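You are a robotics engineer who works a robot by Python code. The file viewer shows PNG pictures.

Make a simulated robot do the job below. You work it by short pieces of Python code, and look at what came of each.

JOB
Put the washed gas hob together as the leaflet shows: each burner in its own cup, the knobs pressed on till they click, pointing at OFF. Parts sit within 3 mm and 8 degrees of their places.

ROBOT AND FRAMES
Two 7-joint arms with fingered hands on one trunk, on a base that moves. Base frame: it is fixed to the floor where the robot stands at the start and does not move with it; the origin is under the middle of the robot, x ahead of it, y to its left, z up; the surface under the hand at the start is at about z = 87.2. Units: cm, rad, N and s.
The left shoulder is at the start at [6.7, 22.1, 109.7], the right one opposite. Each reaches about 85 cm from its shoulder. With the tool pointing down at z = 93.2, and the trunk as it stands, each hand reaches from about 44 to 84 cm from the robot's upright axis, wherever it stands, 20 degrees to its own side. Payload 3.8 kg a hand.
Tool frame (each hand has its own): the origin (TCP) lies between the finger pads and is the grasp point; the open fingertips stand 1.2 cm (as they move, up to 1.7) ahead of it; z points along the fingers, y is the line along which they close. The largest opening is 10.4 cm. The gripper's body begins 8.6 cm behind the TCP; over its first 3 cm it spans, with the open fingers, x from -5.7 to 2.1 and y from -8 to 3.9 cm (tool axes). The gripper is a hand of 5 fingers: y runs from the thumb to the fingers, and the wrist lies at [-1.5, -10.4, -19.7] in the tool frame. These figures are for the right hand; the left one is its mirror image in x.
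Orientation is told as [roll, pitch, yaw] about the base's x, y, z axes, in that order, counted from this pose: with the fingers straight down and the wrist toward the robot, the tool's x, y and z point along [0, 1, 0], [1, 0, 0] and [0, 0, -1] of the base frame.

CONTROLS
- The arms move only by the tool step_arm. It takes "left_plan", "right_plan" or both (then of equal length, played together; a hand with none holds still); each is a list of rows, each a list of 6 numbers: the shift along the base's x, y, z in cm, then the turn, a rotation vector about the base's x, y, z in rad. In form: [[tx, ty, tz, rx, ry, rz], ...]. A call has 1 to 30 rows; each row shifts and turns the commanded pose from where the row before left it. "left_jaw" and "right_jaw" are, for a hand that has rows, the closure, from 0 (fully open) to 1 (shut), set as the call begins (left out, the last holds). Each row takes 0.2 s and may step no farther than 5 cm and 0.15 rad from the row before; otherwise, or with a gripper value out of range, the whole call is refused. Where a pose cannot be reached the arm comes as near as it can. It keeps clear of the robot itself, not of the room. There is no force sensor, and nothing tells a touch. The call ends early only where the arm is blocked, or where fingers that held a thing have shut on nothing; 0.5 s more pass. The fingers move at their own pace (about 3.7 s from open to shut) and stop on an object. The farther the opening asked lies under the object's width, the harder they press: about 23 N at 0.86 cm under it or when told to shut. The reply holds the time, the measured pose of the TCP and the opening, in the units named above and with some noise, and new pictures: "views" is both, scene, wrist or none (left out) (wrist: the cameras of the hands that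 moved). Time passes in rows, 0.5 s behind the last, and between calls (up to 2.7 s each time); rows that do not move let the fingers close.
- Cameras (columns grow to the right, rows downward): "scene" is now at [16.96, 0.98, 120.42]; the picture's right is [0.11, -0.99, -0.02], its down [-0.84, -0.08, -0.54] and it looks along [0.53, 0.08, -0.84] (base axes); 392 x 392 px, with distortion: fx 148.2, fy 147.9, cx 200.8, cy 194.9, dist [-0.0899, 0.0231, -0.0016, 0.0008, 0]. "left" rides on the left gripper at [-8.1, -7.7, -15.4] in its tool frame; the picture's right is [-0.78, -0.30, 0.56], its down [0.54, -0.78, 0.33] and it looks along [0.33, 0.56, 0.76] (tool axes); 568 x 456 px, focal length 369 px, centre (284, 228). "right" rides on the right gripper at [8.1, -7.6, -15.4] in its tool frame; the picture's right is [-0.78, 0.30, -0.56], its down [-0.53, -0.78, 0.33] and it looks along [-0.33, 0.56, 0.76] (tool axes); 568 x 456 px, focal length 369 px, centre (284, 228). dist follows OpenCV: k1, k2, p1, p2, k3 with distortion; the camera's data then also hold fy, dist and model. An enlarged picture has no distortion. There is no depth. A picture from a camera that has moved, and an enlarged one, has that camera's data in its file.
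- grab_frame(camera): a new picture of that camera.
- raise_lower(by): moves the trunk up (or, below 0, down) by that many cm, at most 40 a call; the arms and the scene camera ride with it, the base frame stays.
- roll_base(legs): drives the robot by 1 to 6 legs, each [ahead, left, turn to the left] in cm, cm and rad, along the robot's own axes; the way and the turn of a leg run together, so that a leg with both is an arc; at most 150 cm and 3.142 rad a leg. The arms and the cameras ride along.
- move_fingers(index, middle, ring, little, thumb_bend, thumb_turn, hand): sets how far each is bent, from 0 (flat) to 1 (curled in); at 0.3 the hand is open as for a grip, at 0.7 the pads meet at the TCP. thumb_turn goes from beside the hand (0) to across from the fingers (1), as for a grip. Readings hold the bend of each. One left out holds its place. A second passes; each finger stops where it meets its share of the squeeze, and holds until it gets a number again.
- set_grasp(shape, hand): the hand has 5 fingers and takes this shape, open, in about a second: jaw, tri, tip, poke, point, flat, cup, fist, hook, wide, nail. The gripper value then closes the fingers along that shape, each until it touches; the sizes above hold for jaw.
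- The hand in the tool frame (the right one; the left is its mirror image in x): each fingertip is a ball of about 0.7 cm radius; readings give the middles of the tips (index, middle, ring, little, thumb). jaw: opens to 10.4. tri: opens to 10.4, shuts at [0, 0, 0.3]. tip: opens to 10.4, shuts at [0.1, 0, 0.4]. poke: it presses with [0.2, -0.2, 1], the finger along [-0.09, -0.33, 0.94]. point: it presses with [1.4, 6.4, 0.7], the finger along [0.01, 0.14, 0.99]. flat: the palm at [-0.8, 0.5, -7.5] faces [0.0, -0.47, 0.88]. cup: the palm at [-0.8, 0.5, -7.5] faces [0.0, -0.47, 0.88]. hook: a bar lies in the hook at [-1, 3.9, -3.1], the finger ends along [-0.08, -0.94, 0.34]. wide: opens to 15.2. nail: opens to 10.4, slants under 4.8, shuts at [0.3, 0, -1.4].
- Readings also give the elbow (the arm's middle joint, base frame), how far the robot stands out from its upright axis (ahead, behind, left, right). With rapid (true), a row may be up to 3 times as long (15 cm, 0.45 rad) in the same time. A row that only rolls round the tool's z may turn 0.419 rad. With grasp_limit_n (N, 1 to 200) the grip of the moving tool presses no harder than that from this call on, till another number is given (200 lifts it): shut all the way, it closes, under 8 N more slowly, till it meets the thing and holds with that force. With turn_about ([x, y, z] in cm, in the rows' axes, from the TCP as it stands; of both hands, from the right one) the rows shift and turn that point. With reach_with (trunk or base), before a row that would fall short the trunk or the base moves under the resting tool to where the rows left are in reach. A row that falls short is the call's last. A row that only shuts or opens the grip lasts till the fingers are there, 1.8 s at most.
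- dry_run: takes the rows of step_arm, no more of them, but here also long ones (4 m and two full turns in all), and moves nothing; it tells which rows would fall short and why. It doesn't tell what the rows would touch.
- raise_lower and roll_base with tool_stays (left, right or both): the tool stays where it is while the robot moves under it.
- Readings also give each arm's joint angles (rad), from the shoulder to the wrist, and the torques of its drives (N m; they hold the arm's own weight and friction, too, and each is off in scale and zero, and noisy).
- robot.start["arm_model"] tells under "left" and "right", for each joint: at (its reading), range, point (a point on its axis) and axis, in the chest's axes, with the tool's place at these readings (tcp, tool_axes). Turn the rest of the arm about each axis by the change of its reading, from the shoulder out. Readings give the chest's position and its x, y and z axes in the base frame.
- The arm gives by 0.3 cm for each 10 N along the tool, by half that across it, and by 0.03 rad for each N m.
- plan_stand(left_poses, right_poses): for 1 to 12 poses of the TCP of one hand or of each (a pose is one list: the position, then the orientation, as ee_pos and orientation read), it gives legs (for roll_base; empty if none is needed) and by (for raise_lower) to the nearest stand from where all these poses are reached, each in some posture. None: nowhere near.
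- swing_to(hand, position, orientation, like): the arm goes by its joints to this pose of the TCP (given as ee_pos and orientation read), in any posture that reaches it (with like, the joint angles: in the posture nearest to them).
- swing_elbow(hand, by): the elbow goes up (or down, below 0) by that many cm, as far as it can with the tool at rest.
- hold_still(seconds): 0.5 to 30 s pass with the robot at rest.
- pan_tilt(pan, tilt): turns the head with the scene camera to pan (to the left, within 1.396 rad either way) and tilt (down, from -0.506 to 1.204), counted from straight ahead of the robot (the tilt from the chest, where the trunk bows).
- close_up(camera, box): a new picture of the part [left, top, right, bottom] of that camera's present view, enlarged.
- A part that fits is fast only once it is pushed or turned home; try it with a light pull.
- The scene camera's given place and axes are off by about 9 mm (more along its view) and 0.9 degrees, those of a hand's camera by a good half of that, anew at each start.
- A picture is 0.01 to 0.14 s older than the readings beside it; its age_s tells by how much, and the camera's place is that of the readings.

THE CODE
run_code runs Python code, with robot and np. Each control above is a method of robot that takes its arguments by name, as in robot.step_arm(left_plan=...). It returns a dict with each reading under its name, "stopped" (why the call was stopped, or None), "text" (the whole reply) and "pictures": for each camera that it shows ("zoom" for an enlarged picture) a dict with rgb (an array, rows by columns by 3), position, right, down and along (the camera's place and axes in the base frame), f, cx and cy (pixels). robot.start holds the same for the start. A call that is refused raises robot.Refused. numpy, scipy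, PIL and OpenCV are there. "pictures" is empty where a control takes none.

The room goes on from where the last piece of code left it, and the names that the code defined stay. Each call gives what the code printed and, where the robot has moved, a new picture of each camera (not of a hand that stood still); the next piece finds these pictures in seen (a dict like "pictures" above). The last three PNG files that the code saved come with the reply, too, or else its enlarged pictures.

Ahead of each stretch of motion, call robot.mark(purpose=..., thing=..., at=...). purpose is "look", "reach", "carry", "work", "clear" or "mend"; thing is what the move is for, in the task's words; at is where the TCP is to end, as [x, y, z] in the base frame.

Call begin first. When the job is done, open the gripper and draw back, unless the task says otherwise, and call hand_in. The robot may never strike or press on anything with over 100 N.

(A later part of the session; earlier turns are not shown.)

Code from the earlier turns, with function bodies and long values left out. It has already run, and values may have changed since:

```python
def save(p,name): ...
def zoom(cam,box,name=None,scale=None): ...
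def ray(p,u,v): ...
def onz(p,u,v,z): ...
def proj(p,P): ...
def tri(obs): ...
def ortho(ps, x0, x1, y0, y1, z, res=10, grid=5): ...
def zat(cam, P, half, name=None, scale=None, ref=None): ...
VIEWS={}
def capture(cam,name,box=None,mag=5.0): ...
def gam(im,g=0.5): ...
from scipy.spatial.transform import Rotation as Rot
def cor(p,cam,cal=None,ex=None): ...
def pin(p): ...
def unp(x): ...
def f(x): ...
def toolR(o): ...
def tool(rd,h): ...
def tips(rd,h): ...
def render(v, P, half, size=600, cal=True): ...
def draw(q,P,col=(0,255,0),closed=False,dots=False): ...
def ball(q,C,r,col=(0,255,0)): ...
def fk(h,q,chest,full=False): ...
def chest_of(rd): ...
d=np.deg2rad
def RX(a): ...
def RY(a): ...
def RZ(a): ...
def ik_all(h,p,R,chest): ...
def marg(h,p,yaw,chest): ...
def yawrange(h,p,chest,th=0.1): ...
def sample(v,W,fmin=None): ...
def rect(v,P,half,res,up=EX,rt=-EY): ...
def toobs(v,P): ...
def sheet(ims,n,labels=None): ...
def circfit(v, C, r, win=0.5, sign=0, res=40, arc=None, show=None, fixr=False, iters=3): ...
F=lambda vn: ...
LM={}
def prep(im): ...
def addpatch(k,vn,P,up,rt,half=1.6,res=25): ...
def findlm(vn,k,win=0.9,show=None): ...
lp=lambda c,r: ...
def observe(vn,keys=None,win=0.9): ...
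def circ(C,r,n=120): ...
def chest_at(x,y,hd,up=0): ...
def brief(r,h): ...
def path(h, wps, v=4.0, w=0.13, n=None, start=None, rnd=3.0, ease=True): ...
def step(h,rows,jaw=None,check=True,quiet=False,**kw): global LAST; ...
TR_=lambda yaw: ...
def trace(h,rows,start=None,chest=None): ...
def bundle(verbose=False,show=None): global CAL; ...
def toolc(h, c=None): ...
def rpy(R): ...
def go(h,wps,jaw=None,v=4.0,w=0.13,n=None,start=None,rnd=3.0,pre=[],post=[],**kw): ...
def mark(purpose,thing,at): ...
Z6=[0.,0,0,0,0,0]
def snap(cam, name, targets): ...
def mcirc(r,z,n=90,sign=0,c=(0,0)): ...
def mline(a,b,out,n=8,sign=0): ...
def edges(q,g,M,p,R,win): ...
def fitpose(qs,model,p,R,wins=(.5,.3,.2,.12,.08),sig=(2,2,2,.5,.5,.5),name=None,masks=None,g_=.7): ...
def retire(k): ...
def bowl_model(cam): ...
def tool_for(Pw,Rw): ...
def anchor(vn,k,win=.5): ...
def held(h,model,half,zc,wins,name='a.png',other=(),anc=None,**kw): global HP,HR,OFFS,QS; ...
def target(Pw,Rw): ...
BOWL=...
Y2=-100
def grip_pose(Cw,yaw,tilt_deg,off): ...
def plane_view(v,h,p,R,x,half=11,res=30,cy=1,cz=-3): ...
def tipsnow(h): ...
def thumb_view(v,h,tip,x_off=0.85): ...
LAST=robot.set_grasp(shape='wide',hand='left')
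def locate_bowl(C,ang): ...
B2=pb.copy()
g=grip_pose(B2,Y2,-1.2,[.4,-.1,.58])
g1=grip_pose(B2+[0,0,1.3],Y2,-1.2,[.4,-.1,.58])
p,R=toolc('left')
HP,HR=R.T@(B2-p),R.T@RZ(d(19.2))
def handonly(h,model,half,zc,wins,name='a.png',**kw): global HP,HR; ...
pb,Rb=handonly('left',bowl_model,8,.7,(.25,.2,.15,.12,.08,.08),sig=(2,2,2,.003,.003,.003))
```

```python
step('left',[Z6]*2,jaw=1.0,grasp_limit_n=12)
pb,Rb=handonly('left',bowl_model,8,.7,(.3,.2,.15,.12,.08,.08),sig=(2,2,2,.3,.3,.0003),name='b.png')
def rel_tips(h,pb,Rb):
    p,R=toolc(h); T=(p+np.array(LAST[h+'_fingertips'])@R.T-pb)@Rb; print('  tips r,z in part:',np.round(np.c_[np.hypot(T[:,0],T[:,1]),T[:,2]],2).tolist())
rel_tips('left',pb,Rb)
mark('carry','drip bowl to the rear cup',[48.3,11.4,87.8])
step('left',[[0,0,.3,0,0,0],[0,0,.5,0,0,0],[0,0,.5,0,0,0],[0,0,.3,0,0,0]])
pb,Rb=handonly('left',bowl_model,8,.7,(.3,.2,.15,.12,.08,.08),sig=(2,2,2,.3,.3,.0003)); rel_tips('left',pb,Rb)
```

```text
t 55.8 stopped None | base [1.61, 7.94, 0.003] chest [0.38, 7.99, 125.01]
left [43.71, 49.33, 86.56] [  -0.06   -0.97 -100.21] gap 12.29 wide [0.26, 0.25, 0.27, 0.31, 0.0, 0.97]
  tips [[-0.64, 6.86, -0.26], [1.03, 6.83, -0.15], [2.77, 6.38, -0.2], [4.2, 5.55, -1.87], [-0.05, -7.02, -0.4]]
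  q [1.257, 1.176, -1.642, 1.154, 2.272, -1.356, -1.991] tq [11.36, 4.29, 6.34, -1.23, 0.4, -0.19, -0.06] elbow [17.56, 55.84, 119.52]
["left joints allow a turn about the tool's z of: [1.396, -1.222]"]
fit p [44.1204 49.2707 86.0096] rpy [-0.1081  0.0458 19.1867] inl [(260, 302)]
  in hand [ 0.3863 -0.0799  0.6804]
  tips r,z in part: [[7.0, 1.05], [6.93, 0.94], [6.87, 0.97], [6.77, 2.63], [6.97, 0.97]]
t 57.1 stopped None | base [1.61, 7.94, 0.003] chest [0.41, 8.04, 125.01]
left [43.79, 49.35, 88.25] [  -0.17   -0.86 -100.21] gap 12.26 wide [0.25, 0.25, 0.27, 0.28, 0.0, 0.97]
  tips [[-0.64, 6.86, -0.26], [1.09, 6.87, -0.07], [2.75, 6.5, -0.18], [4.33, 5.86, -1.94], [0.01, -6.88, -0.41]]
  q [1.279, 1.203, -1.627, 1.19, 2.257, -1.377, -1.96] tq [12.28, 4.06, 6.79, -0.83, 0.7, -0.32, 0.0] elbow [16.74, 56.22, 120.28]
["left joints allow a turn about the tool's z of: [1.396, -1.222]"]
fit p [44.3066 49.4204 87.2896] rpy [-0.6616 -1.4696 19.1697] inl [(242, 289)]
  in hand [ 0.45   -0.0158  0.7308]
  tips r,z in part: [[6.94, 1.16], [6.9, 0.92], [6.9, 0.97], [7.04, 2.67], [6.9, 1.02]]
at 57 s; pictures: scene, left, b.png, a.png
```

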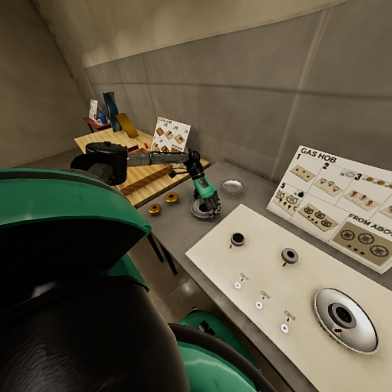

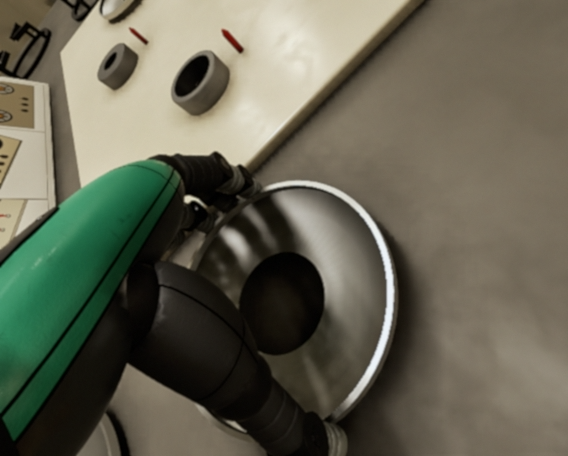

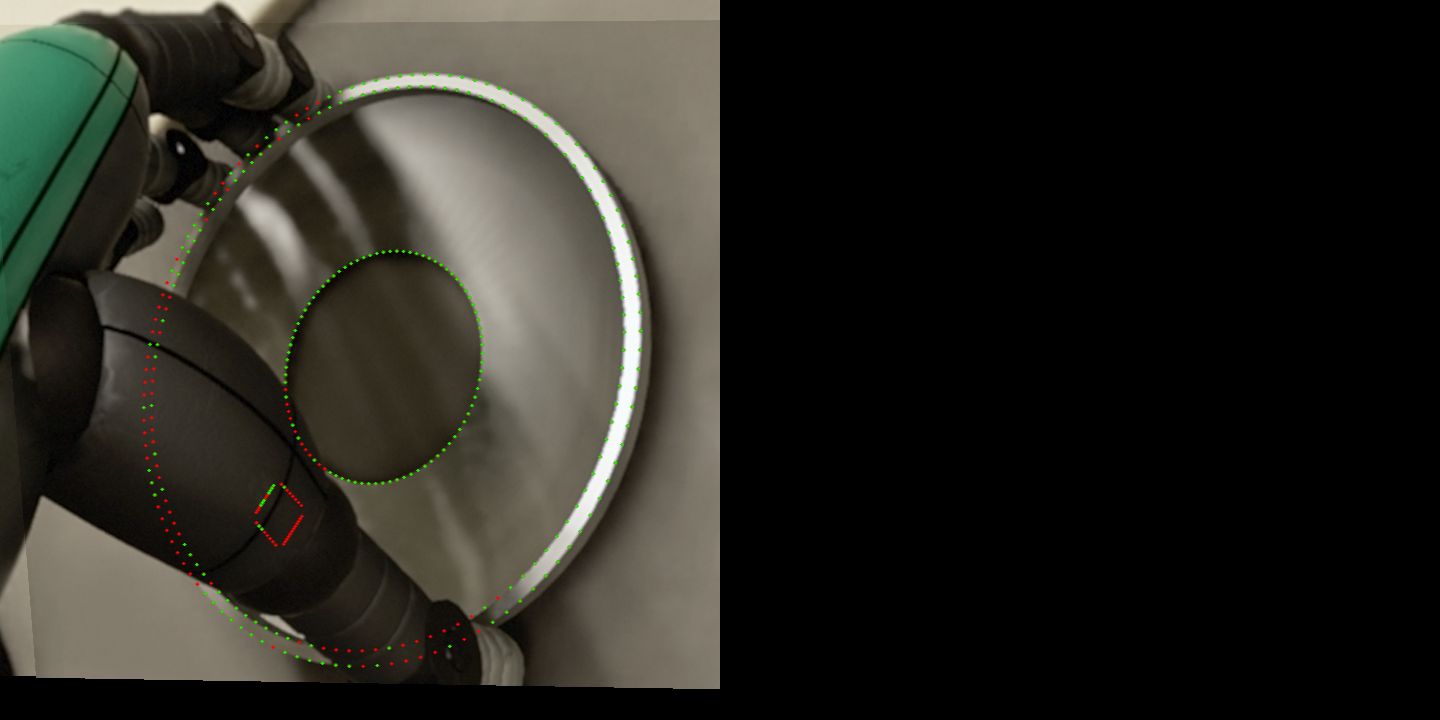

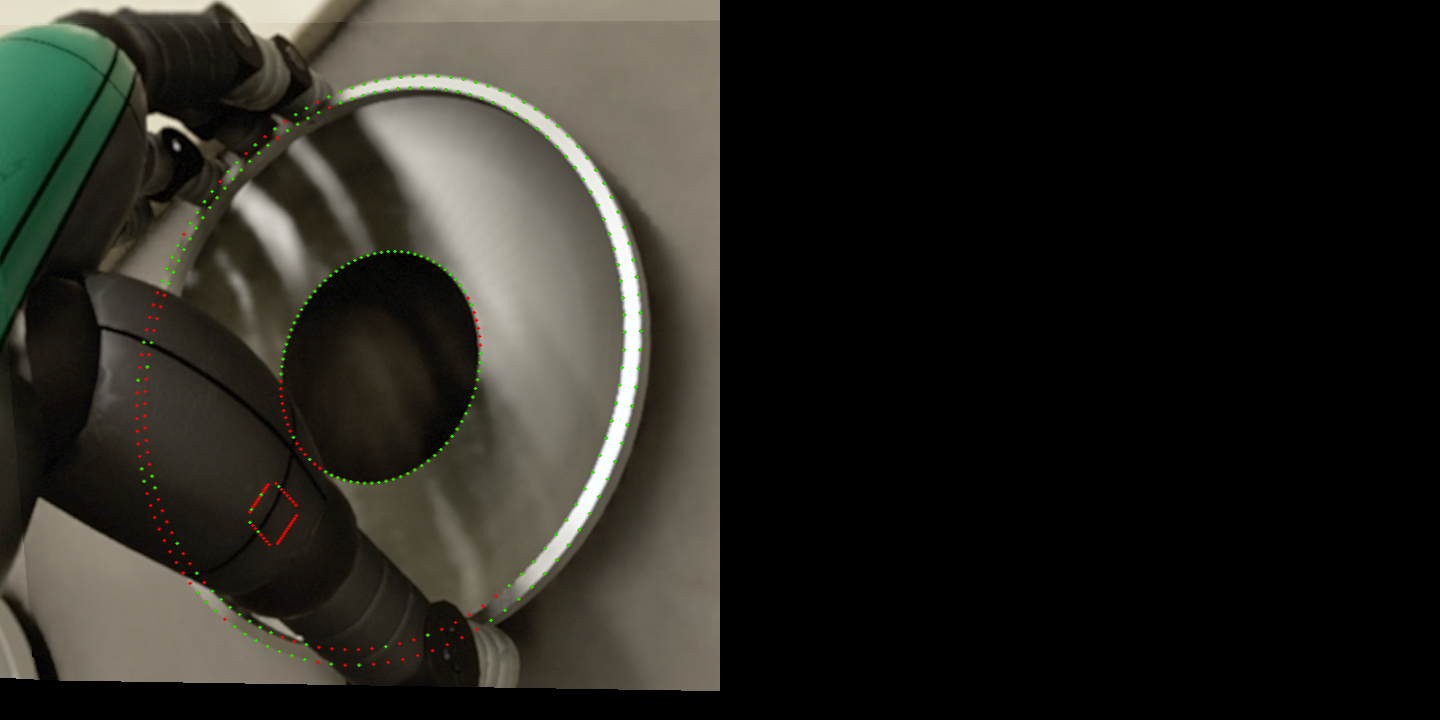

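```python
p,R=toolc('left'); OFFS=np.zeros(3)
tg=target(np.r_[LM['c2']['P'][:2],90.4],RZ(np.pi)); print(tg)
tv0=TR_(Y2)[:,0]*d(-.9)
rows=path('left',[(p+[0,-1,3.2],Y2+5,tv0),(p+[0,-5,4.6],Y2+20,tv0),(tg[0]+[0,1,1.6],tg[1]-4,tg[2]),tg],v=1.8,w=.115,start=(p,R),rnd=1.5); print(len(rows),np.abs(rows).max(0))
step('left',rows)
pb,Rb=held('left',bowl_model,8,.7,(.3,.2,.15,.12,.08,.08),anc=['c2','c1','off2'])
print(pb-LM['c2']['P'])
```

```text
(array([48.3033, 11.3244, 91.1443]), np.float64(60.68894235758207), array([ 0.002 , -0.0362, -0.0003]))
28 [0.2074 1.6421 1.3269 0.0031 0.0019 0.1115]
t 63.0 stopped None | base [1.61, 7.94, 0.003] chest [0.43, 8.01, 124.95]
left [48.3, 11.32, 91.37] [-1.49 -1.2  60.73] gap 12.03 wide [0.26, 0.26, 0.28, 0.28, 0.0, 0.97]
  tips [[-0.62, 6.66, -0.22], [1.11, 6.75, 0.03], [2.7, 6.34, -0.09], [4.33, 5.86, -1.94], [-0.11, -6.99, -0.4]]
  q [1.285, 0.237, -1.599, 1.583, 0.77, -1.951, 2.363] tq [14.92, -0.61, 7.04, 1.7, -0.71, -0.44, -0.06] elbow [32.0, 33.99, 115.19]
["left joints allow a turn about the tool's z of: [2.094, -0.698]"]
  anchor t_left c2 [-0.0953 -0.0085  0.0117] 1.239295707777063
  anchor t_scene c2 [-0.0036  0.0052 -0.0031] 1.2426588973048263
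fit p [47.9633 11.2847 90.6727] rpy [   0.3974   -0.3602 -179.4716] inl [(234, 283), (237, 320)]
  in hand [ 0.4024 -0.1846  0.7583] tool [48.4747 11.2514 91.4331] [-1.4485 -1.2685 60.6348]
[ 0.0333 -0.2478  1.7338]
at 63 s; pictures: scene, left, a.png
```

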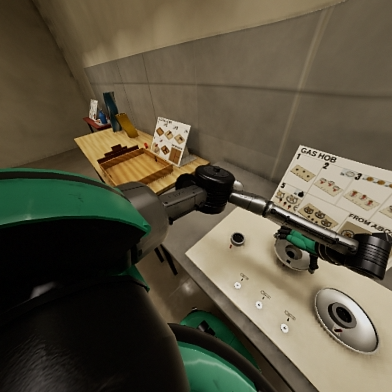

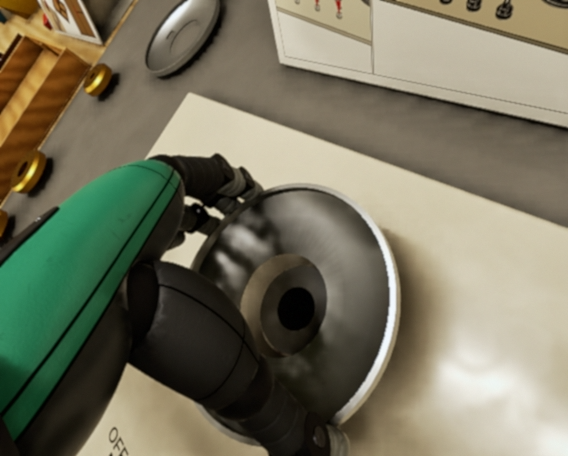

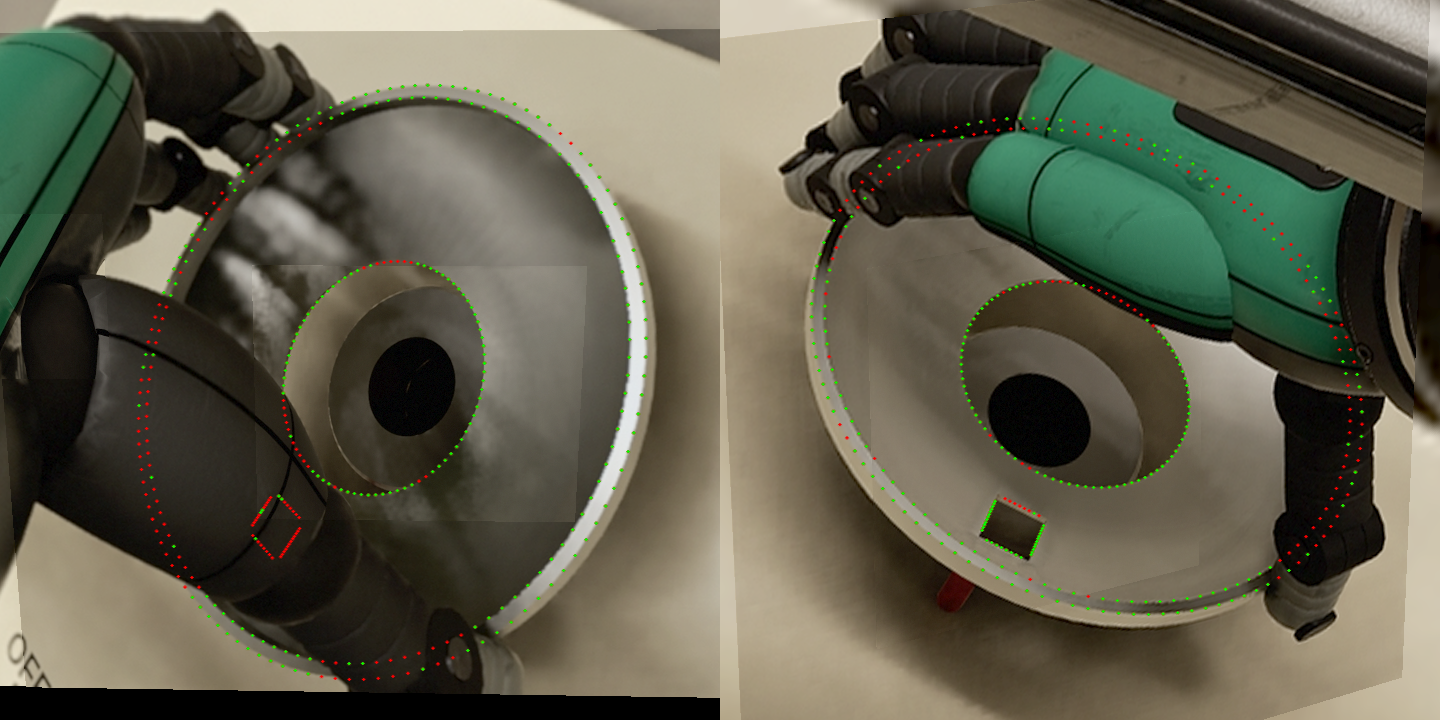

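```python
def nudge(h,dv,n=3,lat=1,rz=0,quiet=True):
    # sideways part in the first rows, then straight down
    rows=[[dv[0]/lat*(i<lat),dv[1]/lat*(i<lat),dv[2]/n,0,0,rz/lat*(i<lat)] for i in range(n)]
    return step(h,[[float(t) for t in r] for r in rows],quiet=quiet)
e=LM['c2']['P']-pb
nudge('left',[e[0],e[1]*.85,89.25-pb[2]],3,1,d(-.5))
pb,Rb=held('left',bowl_model,8,.7,(.2,.15,.12,.08,.08),anc=['c2'])
print(pb-LM['c2']['P'])
```

```text
anchor t_left c2 [-0.0719  0.0779  0.0647] 1.2266001463906109
  anchor t_scene c2 [-0.0132  0.0007 -0.0098] 1.2415262200105313
fit p [47.9181 11.5914 89.2971] rpy [   0.9109   -0.1205 -179.8274] inl [(161, 279), (224, 314)]
  in hand [ 0.3553 -0.2377  0.5923] tool [48.3959 11.543  89.839 ] [-1.5868 -1.1571 60.5123]
[-0.0119  0.0588  0.3583]
at 64 s; pictures: scene, left, a.png
```

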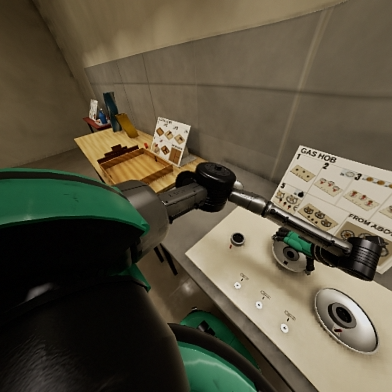

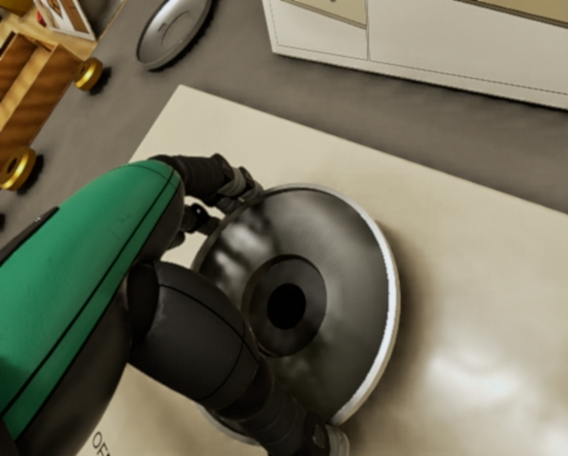

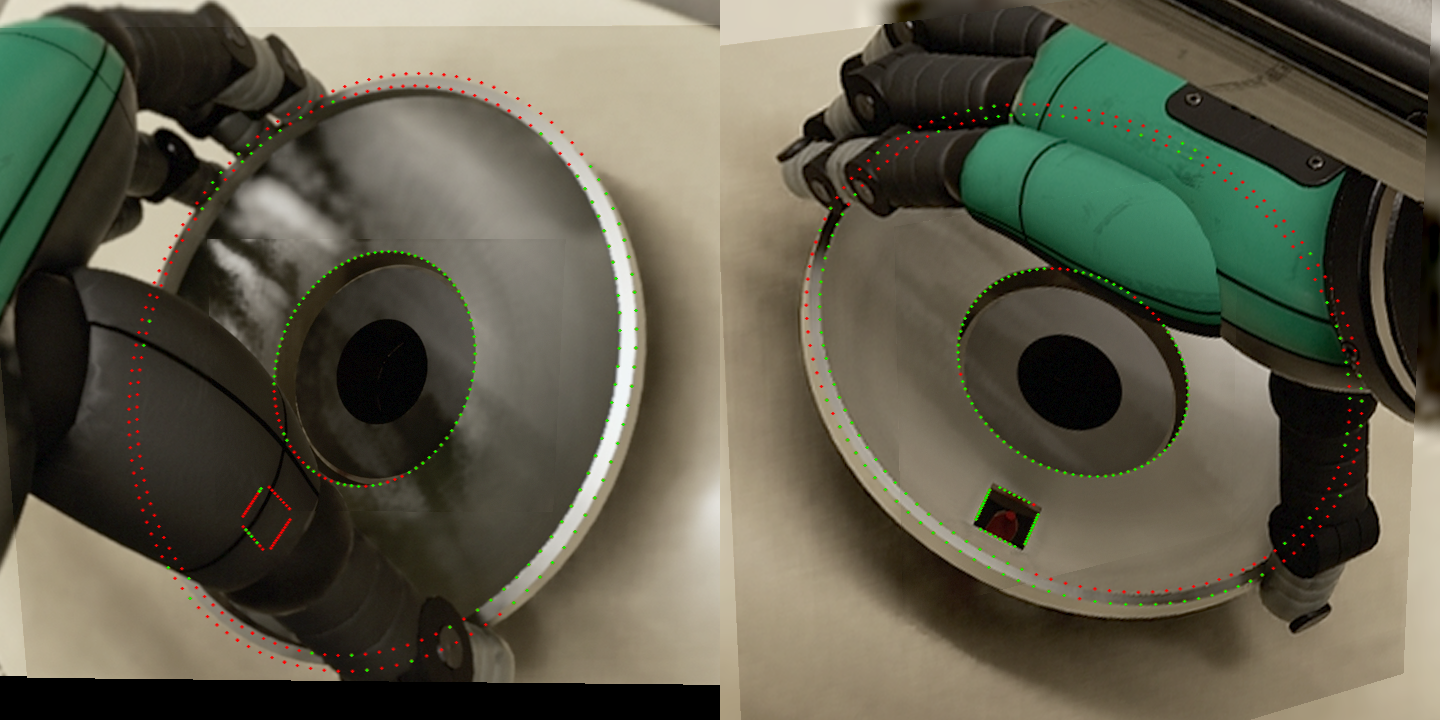

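```python
step('left',[[0,-.05,-0.3,0,0,0],[0,0,-0.4,0,0,0],[0,0,-0.5,0,0,0],[0,0,-0.5,0,0,0],[0,0,-0.25,0,0,0],[0,0,-0.12,0,0,0]],quiet=True)
HP=np.array([0.40,-0.18,0.75])
pb,Rb=held('left',bowl_model,8,.7,(.2,.15,.12,.08,.08),anc=['c2'])
print(pb-LM['c2']['P'])
if pb[2]<87.35:
    mark('clear','drip bowl on the rear cup',toolc('left')[0]+[0,0,6])
    step('left',[Z6],jaw=0.07)
    pb,Rb=held('left',bowl_model,8,.7,(.2,.15,.12,.08,.08),anc=['c2']); BOWL['c2']=(pb,Rb)
    print(pb-LM['c2']['P'])
```

```text
anchor t_left c2 [-0.0392  0.0493  0.0462] 1.2372156761426645
  anchor t_scene c2 [-0.0111  0.0024 -0.0084] 1.2413158834284714
fit p [47.8472 11.4799 87.173 ] rpy [   0.0158   -0.0334 -179.667 ] inl [(229, 280), (208, 308)]
  in hand [ 0.4068 -0.1611  0.727 ] tool [48.2937 11.3633 87.8681] [-1.516  -1.4406 60.4221]
[-0.0828 -0.0527 -1.7659]
t 67.0 stopped None | base [1.61, 7.94, 0.003] chest [0.41, 8.01, 125.01]
left [48.19, 11.47, 87.68] [-1.55 -1.15 60.5 ] gap 14.34 wide [0.19, 0.19, 0.17, 0.09, 0.0, 1.0]
  tips [[-0.62, 7.68, -0.98], [1.06, 7.79, -0.95], [2.83, 7.79, -1.22], [4.41, 7.11, -3.12], [0.01, -7.91, -1.03]]
  q [1.276, 0.225, -1.688, 1.536, 0.777, -1.861, 2.405] tq [14.91, -1.25, 6.69, 1.18, -0.58, -0.54, -0.03] elbow [31.49, 33.64, 114.49]
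["left joints allow a turn about the tool's z of: [2.094, -0.873]"]
  anchor t_left c2 [-0.1599  0.0039  0.0367] 1.2315738129546865
  anchor t_scene c2 [-0.0102  0.0071 -0.0081] 1.2411424293244036
fit p [47.7904 11.5384 87.2101] rpy [   0.584    -0.2897 -179.9319] inl [(217, 289), (203, 319)]
  in hand [ 0.3698 -0.2093  0.5016] tool [48.3589 11.5308 87.6883] [-1.4233 -1.2095 60.4317]
[-0.1397  0.0058 -1.7288]
at 67 s; pictures: scene, left, a.png
```

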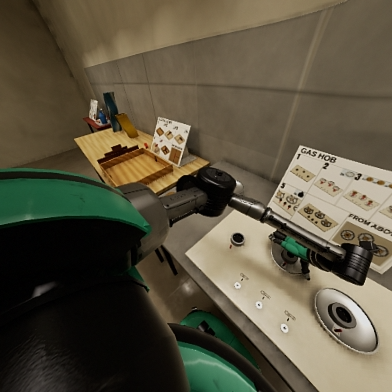

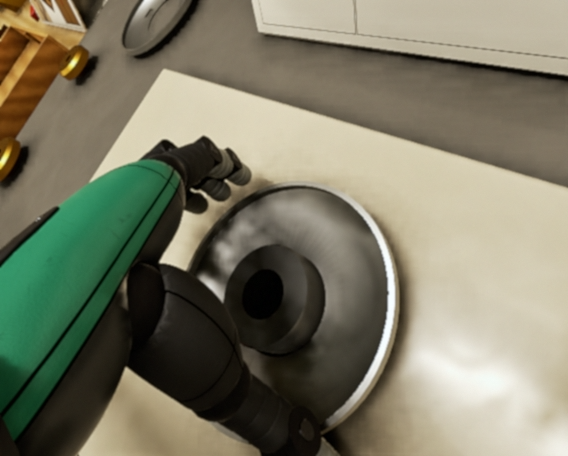

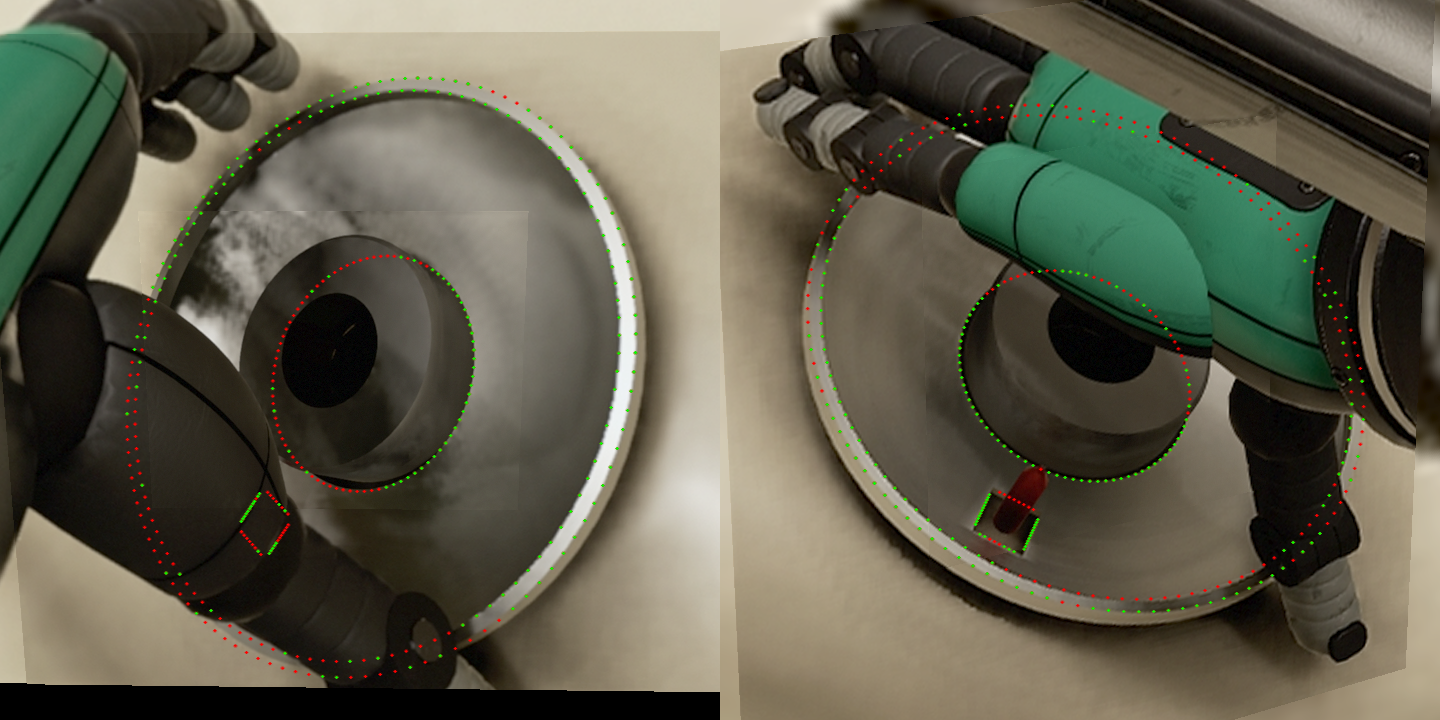

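```python
ch=chest_of(LAST)
for y in(-30,-25,-20,-15,-10,0): 
    g=grip_pose(np.r_[LM['b3']['P'][:2],85.97],y,-1.2,[.4,-.1,.55]); s=ik_all('left',g[0],Rot.from_rotvec(g[2]).as_matrix()@TR_(y),ch)
    print(y,None if s is None else (s[1].max().round(2),s[0][0,3].round(2)),marg('left',[40.9,28.5,88],d(y+90),ch),marg('left',[40.9,28.5,92],d(y+90),ch))
Y3=-12
p,R=toolc('left')
g=grip_pose(np.r_[LM['b3']['P'][:2],85.97],Y3,-1.2,[.4,-.1,.55])
up=lambda g,dz:(g[0]+[0,0,dz],)+tuple(g[1:])
rows=path('left',[(p+[0,0,5],60.4),([52,33,96],22),up(g,6),up(g,2.0)],v=4,start=(p,R),rnd=2.5); print(len(rows),np.abs(rows).max(0))
chk=rows+path('left',[g,up(g,5),([40.9,28.5,92],Y3+90),([40.9,28.5,88],Y3+90)],n=30-len(rows),start=(g[0]+[0,0,2],Rot.from_rotvec(g[2]).as_matrix()@TR_(Y3)),rnd=0)
trace('left',chk); t_=robot.dry_run(left_plan=chk)['text']; print(t_)
if 'every row' in t_:
    mark('reach','far drip bowl',g[0]); step('left',rows)
    p,R=toolc('left'); HP,HR=R.T@(np.r_[LM['b3']['P'][:2],85.97]-p),R.T@RZ(d(90.3))
    pb,Rb=handonly('left',bowl_model,8,.7,(.25,.2,.15,.12,.08,.08),sig=(2,2,2,.003,.003,.3))
```

```text
-30 (np.float64(0.21), np.float64(0.56)) 0.39250769370867156 0.33901547332378135
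-25 (np.float64(0.33), np.float64(0.68)) 0.3654487620904523 0.37040210337645796
-20 (np.float64(0.42), np.float64(0.77)) 0.3159512041812289 0.31693509463121705
-15 (np.float64(0.49), np.float64(0.84)) 0.2742314564591142 0.27314449817551956
-10 (np.float64(0.55), np.float64(0.9)) 0.22432076791125954 0.2197824479590742
0 (np.float64(0.64), np.float64(0.99)) 0.13382899035419715 0.12388726493021007
15 [2.3575 3.6518 2.8399 0.0031 0.0176 0.1146]
0.42@128 0.44@128 0.46@124 0.48@119 0.52@112 0.53@104 0.50@84 0.53@64 0.64@56 0.77@56 0.93@59 1.04@64 0.80@20 0.64@-12 0.60@-20 0.54@-28 0.63@-12 0.84@24 1.05@59 0.94@59 0.81@59 0.70@64 0.61@76 0.55@92 0.50@104 0.44@108 0.37@112 0.29@112 0.24@108 0.24@108
every row is in reach
left fingertips at the last pose, as now bent (base frame): [[43.0, 35.9, 89.2], [41.4, 36.3, 89.1], [39.7, 36.7, 89.4], [38.0, 36.3, 91.3], [39.1, 20.7, 89.2]]
t 70.4 stopped None | base [1.6, 7.94, 0.003] chest [0.41, 8.03, 125.01]
left [65.35, 49.22, 88.54] [ -0.29  -0.97 -12.26] gap 14.34 wide [0.19, 0.19, 0.17, 0.05, 0.0, 1.0]
  tips [[-0.75, 7.66, -1.04], [1.06, 7.79, -0.95], [2.83, 7.79, -1.22], [4.4, 7.43, -3.29], [-0.05, -7.75, -1.0]]
  q [1.321, 0.895, -1.606, 0.925, 1.784, -0.602, -0.309] tq [16.0, 3.32, 6.23, -0.33, 0.01, 0.91, 0.02] elbow [24.32, 50.91, 118.62]
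["left joints allow a turn about the tool's z of: [0.349, 0.0]"]
fit p [65.4528 49.631  85.9057] rpy [-0.1247  0.0935 90.2688] inl [(286, 310)]
  in hand [ 0.4256 -0.1888  2.6879]
at 70 s; pictures: scene, left, a.png
```

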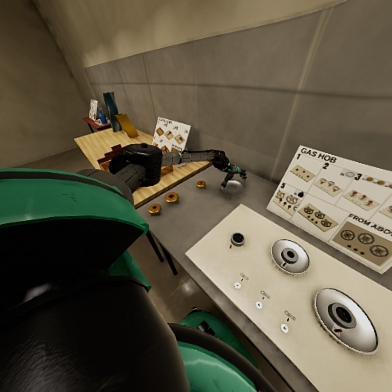

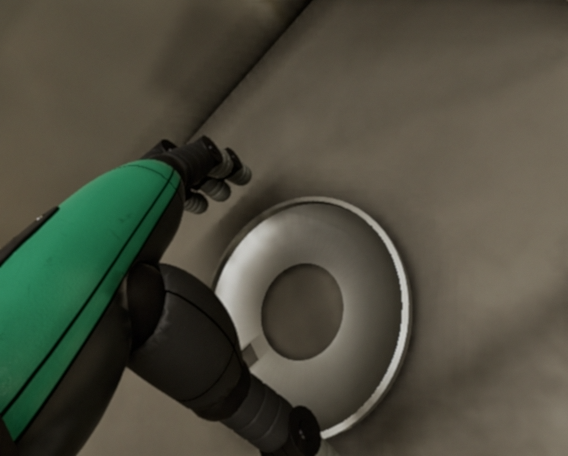

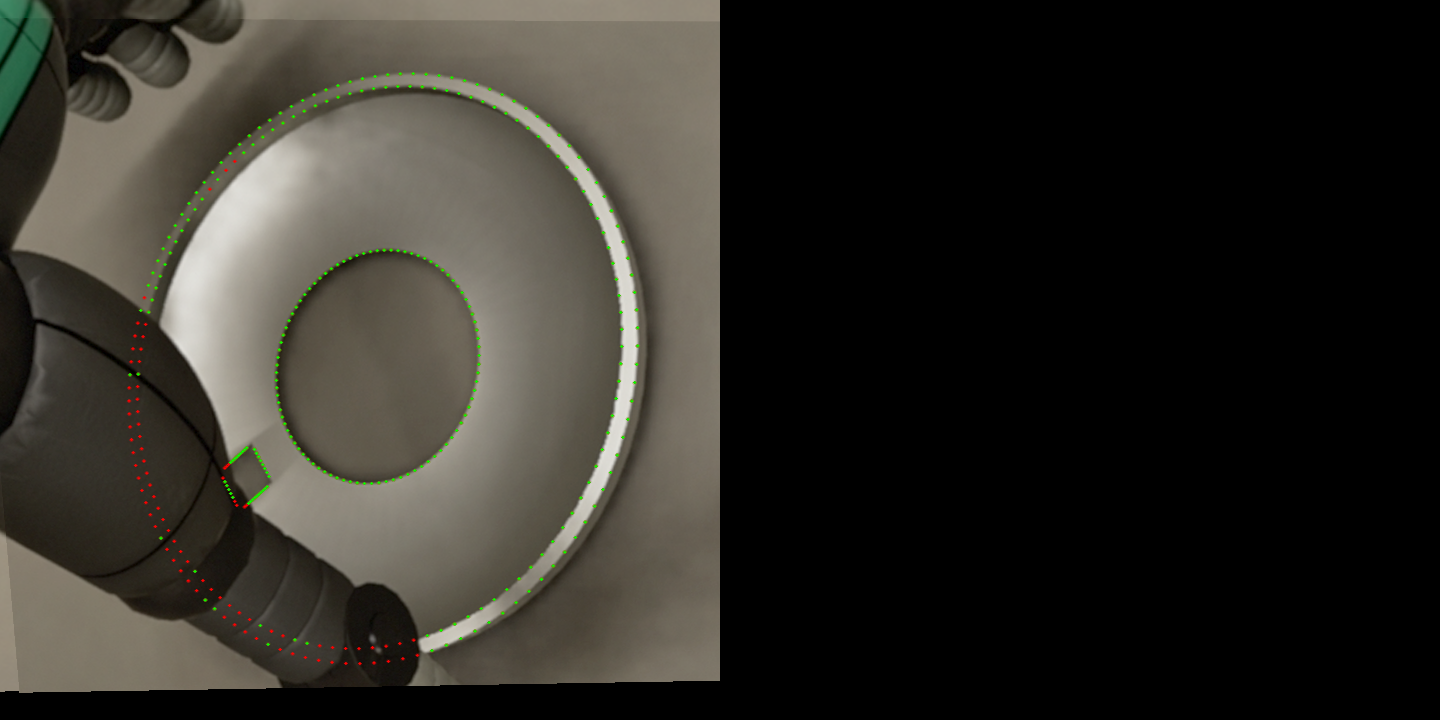

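```python
retire('b3')
g=grip_pose(pb,Y3,-1.2,[.4,-.1,.57]); B3=pb.copy()
go('left',[g],n=4,quiet=True)
p,R=toolc('left'); HP,HR=R.T@(B3-p),R.T@RZ(d(90.3))
pb,Rb=handonly('left',bowl_model,8,.7,(.25,.2,.15,.12,.08,.08),sig=(2,2,2,.003,.003,.003))
dz=-(HP[2]-0.57) if abs(HP[2]-0.57)>0.1 else 0
step('left',[[0,0,float(dz),0,0,0],Z6],jaw=1.0,grasp_limit_n=12)
pb,Rb=handonly('left',bowl_model,8,.7,(.3,.2,.15,.12,.08,.08),sig=(2,2,2,.3,.3,.0003)); rel_tips('left',pb,Rb)
```

```text
toolc [65.0657 49.0772 86.3722] [ -0.0827  -0.9132 -12.1961] err [-0.3901 -0.1442 -0.1055]
fit p [65.2286 49.5704 85.9025] rpy [-0.0797 -0.0627 90.2825] inl [(267, 288)]
  in hand [0.5171 0.0476 0.4698]
t 72.4 stopped None | base [1.61, 7.94, 0.003] chest [0.4, 8.02, 125.02]
left [65.23, 49.18, 86.57] [ -0.17  -0.97 -12.15] gap 12.6 wide [0.25, 0.25, 0.25, 0.2, 0.0, 1.0]
  tips [[-0.59, 6.84, -0.34], [1.17, 6.78, -0.12], [2.69, 6.72, -0.39], [4.37, 6.53, -2.52], [0.01, -7.27, -0.61]]
  q [1.272, 0.869, -1.587, 0.887, 1.799, -0.571, -0.344] tq [15.47, 3.95, 5.79, -0.71, 0.0, 0.68, -0.01] elbow [24.41, 50.62, 117.56]
["left joints allow a turn about the tool's z of: [0.349, 0.0]"]
fit p [65.2562 49.6914 85.8897] rpy [-0.0989  0.0104 90.4187] inl [(261, 294)]
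  in hand [ 0.546  -0.1368  0.5774]
  tips r,z in part: [[7.05, 1.03], [6.93, 0.81], [7.17, 1.07], [7.65, 3.19], [7.17, 1.07]]
at 72 s; pictures: scene, left, a.png
```

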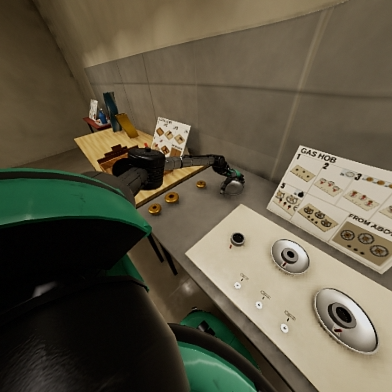

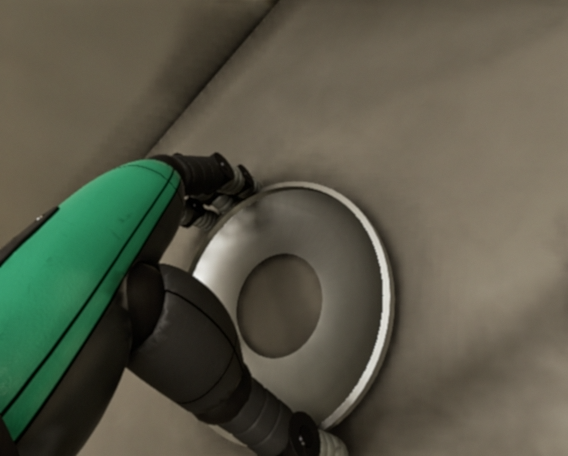

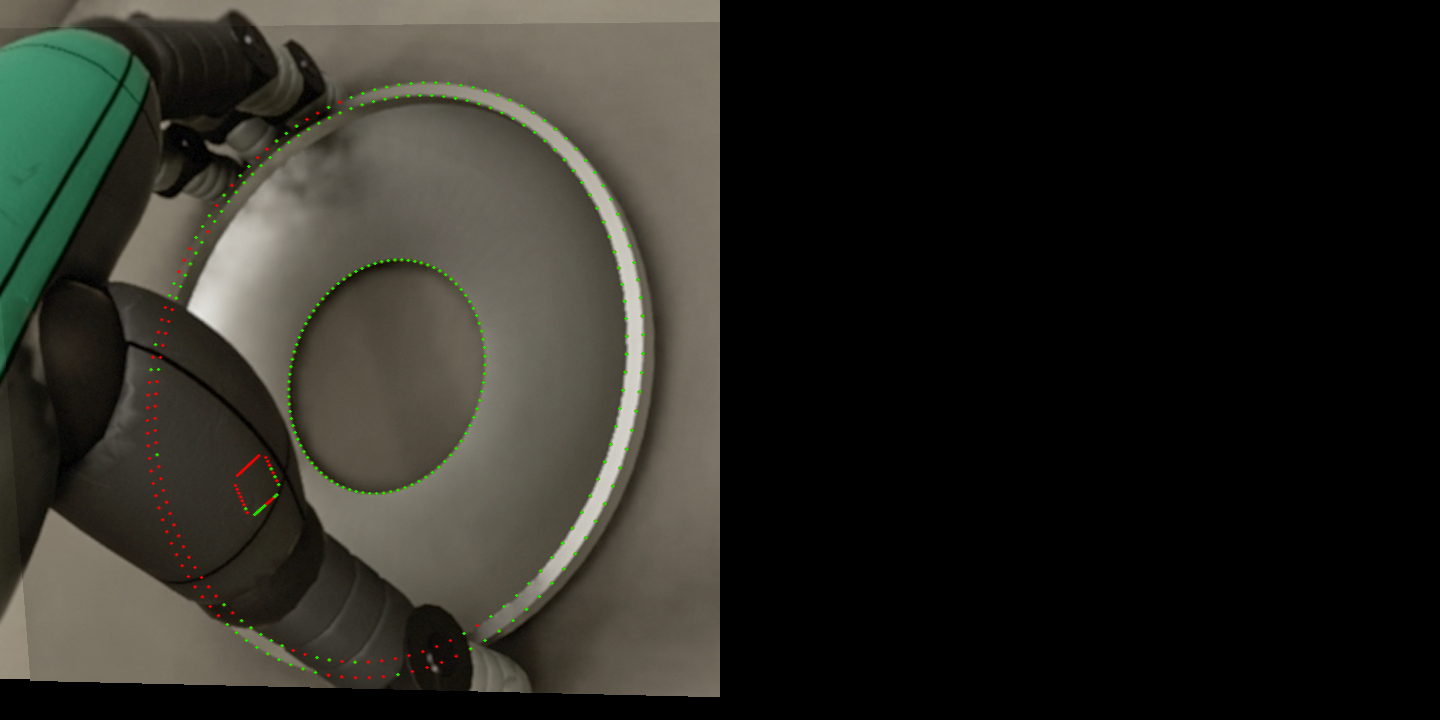

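```python
print(tipsnow('left')[1])
mark('carry','drip bowl to the left cup',[41.3,28.5,87.8])
step('left',[[0,0,.25,0,0,0],[0,0,.45,0,0,0],[0,0,.5,0,0,0],[0,0,.4,0,0,0]])
pb,Rb=handonly('left',bowl_model,8,.7,(.3,.2,.15,.12,.08,.08),sig=(2,2,2,.3,.3,.0003),name='b.png'); rel_tips('left',pb,Rb)
if LAST['left_finger_gap']>11.7 and HP[2]<0.85:
    p,R=toolc('left'); OFFS=np.zeros(3)
    tg=target(np.r_[LM['c1']['P'][:2],90.3],RZ(np.pi)); print(tg)
    tv0=TR_(Y3)[:,0]*d(-.9)
    rows=path('left',[(p+[-1,-1,3.],Y3+5,tv0),(p+[-4,-4,4.6],Y3+20,tv0),(tg[0]+[.7,.7,1.4],tg[1]-4,tg[2]),tg],v=1.9,w=.115,start=(p,R),rnd=1.5); print(len(rows),np.abs(rows).max(0))
    step('left',rows)
    pb,Rb=held('left',bowl_model,8,.7,(.3,.2,.15,.12,.08,.08),anc=['c1','c2','off1'])
    print(pb-LM['c1']['P'])
```

```text
[[-0.6235  6.8262 -0.6068]
 [ 1.0043  6.7817 -0.4111]
 [ 2.6101  6.6483 -0.717 ]
 [ 4.1911  6.4492 -2.8244]
 [-0.0848 -7.3983 -0.8608]]
t 73.6 stopped None | base [1.61, 7.94, 0.003] chest [0.43, 8.03, 124.93]
left [65.16, 49.07, 88.19] [ -0.29  -0.97 -12.15] gap 11.98 wide [0.25, 0.25, 0.27, 0.3, 0.01, 0.97]
  tips [[-0.67, 6.76, -0.16], [1.17, 6.78, -0.12], [2.81, 6.49, -0.26], [4.3, 5.76, -1.96], [-0.09, -6.89, -0.39]]
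  q [1.34, 0.901, -1.655, 0.941, 1.806, -0.576, -0.302] tq [16.16, 3.09, 6.87, -1.13, 0.11, 0.87, -0.04] elbow [23.91, 51.37, 118.87]
["left joints allow a turn about the tool's z of: [0.349, 0.0]"]
fit p [65.2297 49.6623 87.4212] rpy [-0.2956 -2.1422 90.3947] inl [(252, 281)]
  in hand [ 0.578  -0.0693  0.7246]
  tips r,z in part: [[6.92, 1.06], [6.86, 0.95], [6.92, 1.02], [6.93, 2.64], [6.87, 1.01]]
(array([41.4659, 28.4646, 91.0478]), np.float64(77.5552972518203), array([ 0.0095, -0.0421, -0.0004]))
20 [1.4066 1.2193 1.3144 0.0025 0.0027 0.1051]
t 78.1 stopped None | base [1.61, 7.94, 0.003] chest [0.41, 8.02, 125.02]
left [41.51, 28.39, 91.21] [-2.06 -1.49 77.41] gap 11.89 wide [0.26, 0.26, 0.28, 0.3, 0.01, 0.97]
  tips [[-0.63, 6.7, -0.16], [1.05, 6.69, -0.05], [2.85, 6.28, -0.23], [4.3, 5.76, -1.96], [-0.08, -6.95, -0.37]]
  q [1.367, 0.775, -1.74, 2.051, 0.909, -1.941, 2.663] tq [13.14, 0.59, 7.0, 0.87, -0.39, -0.6, -0.05] elbow [26.71, 48.56, 118.85]
["left joints allow a turn about the tool's z of: [2.094, -0.349]"]
  anchor t_left c1 [-0.1153  0.1013  0.0952] 2.0237207445517478
  anchor t_scene c1 [-0.0139 -0.0031 -0.0091] 2.039781398206199
fit p [40.9288 28.4166 90.4712] rpy [  -0.3008    1.1987 -179.3517] inl [(250, 295), (228, 320)]
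  in hand [ 0.5317 -0.1418  0.7471] tool [41.5616 28.3251 91.1461] [-2.1729 -1.4778 77.4454]
[ 0.0112 -0.1122  1.5296]
at 78 s; pictures: scene, left, b.png, a.png
```

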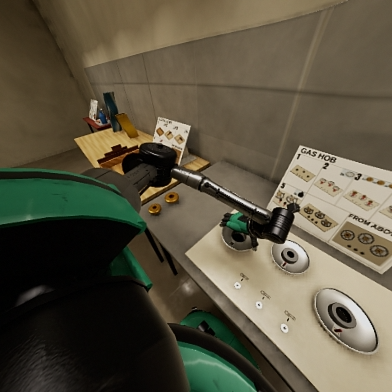

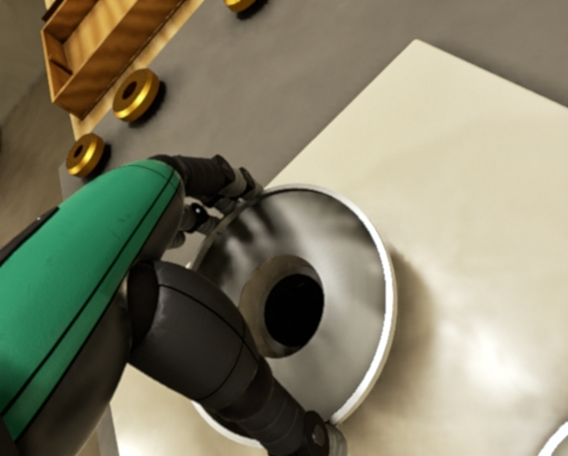

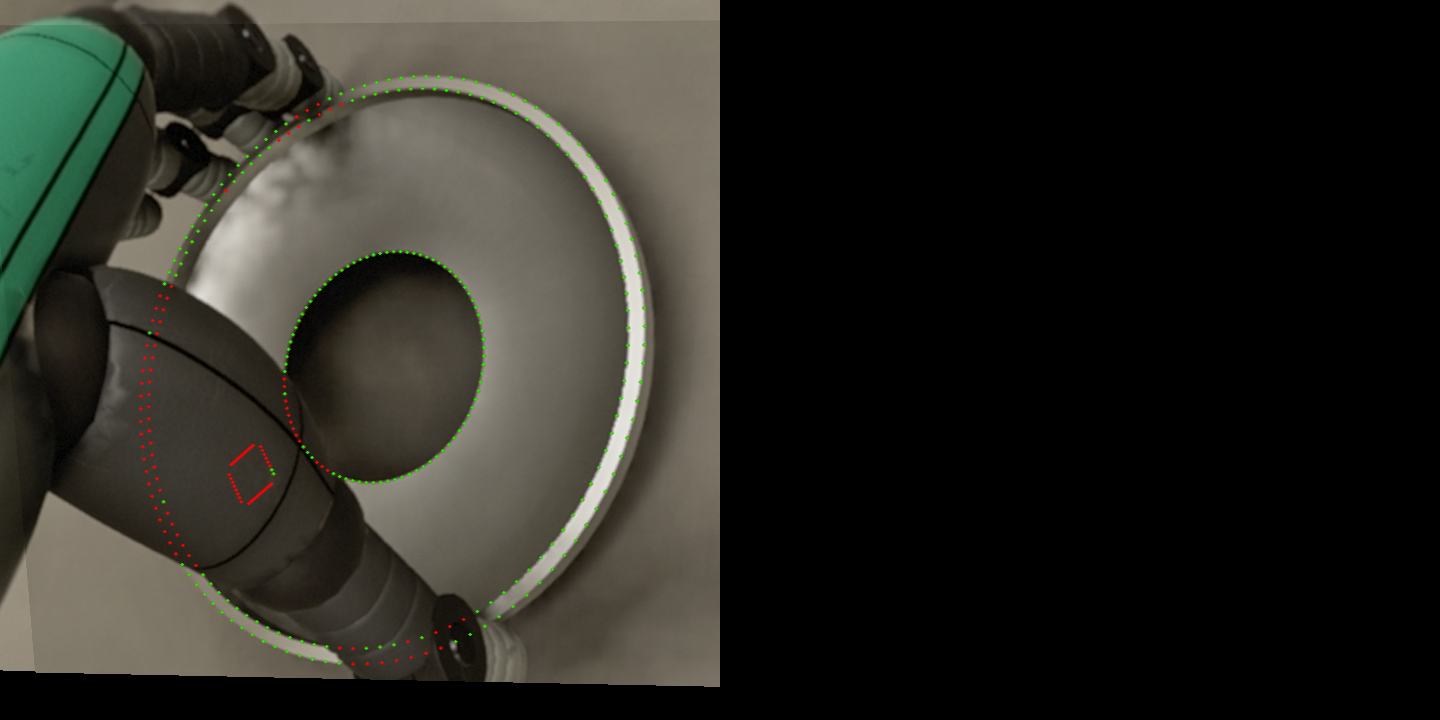

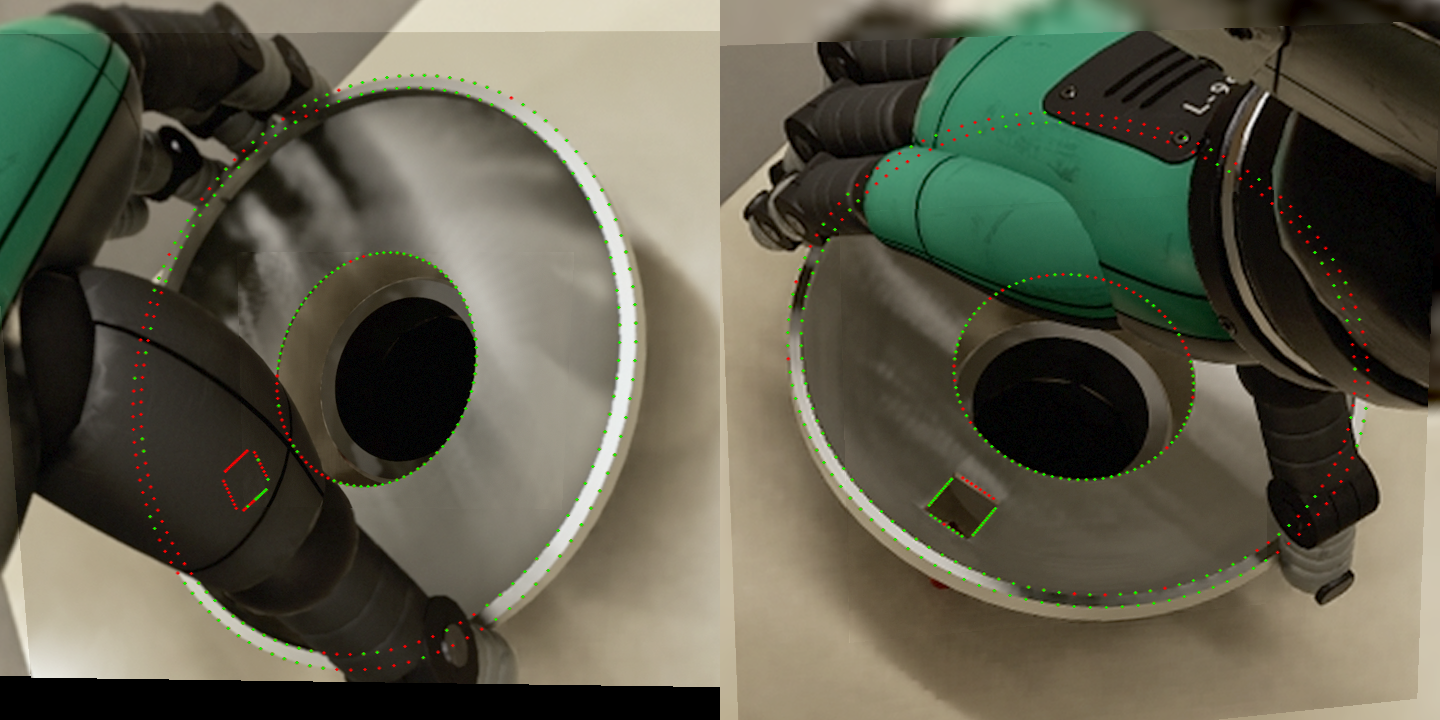

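```python
e=LM['c1']['P']-pb
nudge('left',[e[0]+.04,e[1]*.7,89.2-pb[2]],3,1,d(-.5))
pb,Rb=held('left',bowl_model,8,.7,(.2,.15,.12,.08,.08),anc=['c1'],name='b.png')
e=LM['c1']['P']-pb; print(e)
if np.hypot(*e[:2])<0.2:
    nudge('left',[e[0]+.03,e[1]+.02,87.2-pb[2]],6,1)
    pb,Rb=held('left',bowl_model,8,.7,(.2,.15,.12,.08,.08),anc=['c1'])
    print(pb-LM['c1']['P'])
    if pb[2]<87.35:
        mark('clear','drip bowl on the left cup',toolc('left')[0]+[0,0,6])
        step('left',[Z6],jaw=0.07)
        pb,Rb=held('left',bowl_model,8,.7,(.2,.15,.12,.08,.08),anc=['c1']); BOWL['c1']=(pb,Rb)
        print(pb-LM['c1']['P'])
```

```text
anchor t_left c1 [-0.1242 -0.0357  0.0246] 2.031132408917006
  anchor t_scene c1 [-0.0107 -0.0084 -0.0086] 2.039904544194379
fit p [40.93   28.4674 89.314 ] rpy [  -0.3122    1.2691 -179.8395] inl [(246, 294), (223, 307)]
  in hand [ 0.5201 -0.1514  0.7291] tool [41.5639 28.5224 90.041 ] [-2.1131 -1.5276 77.2322]
[-0.0124  0.0614 -0.3724]
  anchor t_left c1 [-0.1535  0.0036  0.0682] 2.019613033600199
  anchor t_scene none
fit p [40.9977 28.549  87.2122] rpy [   0.1265    0.1572 -179.6725] inl [(202, 272), (216, 303)]
  in hand [ 0.5333 -0.1838  0.6543] tool [41.6833 28.595  87.8228] [-2.1602 -1.5844 77.3319]
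[ 0.0801  0.0203 -1.7294]
t 82.1 stopped None | base [1.61, 7.94, 0.003] chest [0.4, 8.02, 125.02]
left [41.4, 28.67, 87.86] [-2.06 -1.43 77.29] gap 14.19 wide [0.18, 0.19, 0.17, 0.06, 0.0, 1.0]
  tips [[-0.53, 7.81, -1.1], [1.09, 7.8, -0.77], [2.81, 7.75, -1.24], [4.44, 7.42, -3.31], [0.0, -7.92, -1.12]]
  q [1.309, 0.756, -1.772, 1.993, 0.848, -1.885, 2.669] tq [12.6, 0.84, 6.51, 1.39, -0.44, -0.64, -0.03] elbow [26.46, 47.83, 117.2]
["left joints allow a turn about the tool's z of: [2.094, -0.349]"]
  anchor t_left c1 [-0.1507 -0.001   0.0639] 2.016705031098801
  anchor t_scene none
fit p [40.9841 28.5551 87.2065] rpy [   0.4494   -0.1708 -179.6287] inl [(226, 275), (229, 305)]
  in hand [ 0.5308 -0.1804  0.6202] tool [41.6652 28.6032 87.7872] [-2.1556 -1.6109 77.3224]
[ 0.0665  0.0263 -1.7352]
at 82 s; pictures: scene, left, b.png, a.png
```

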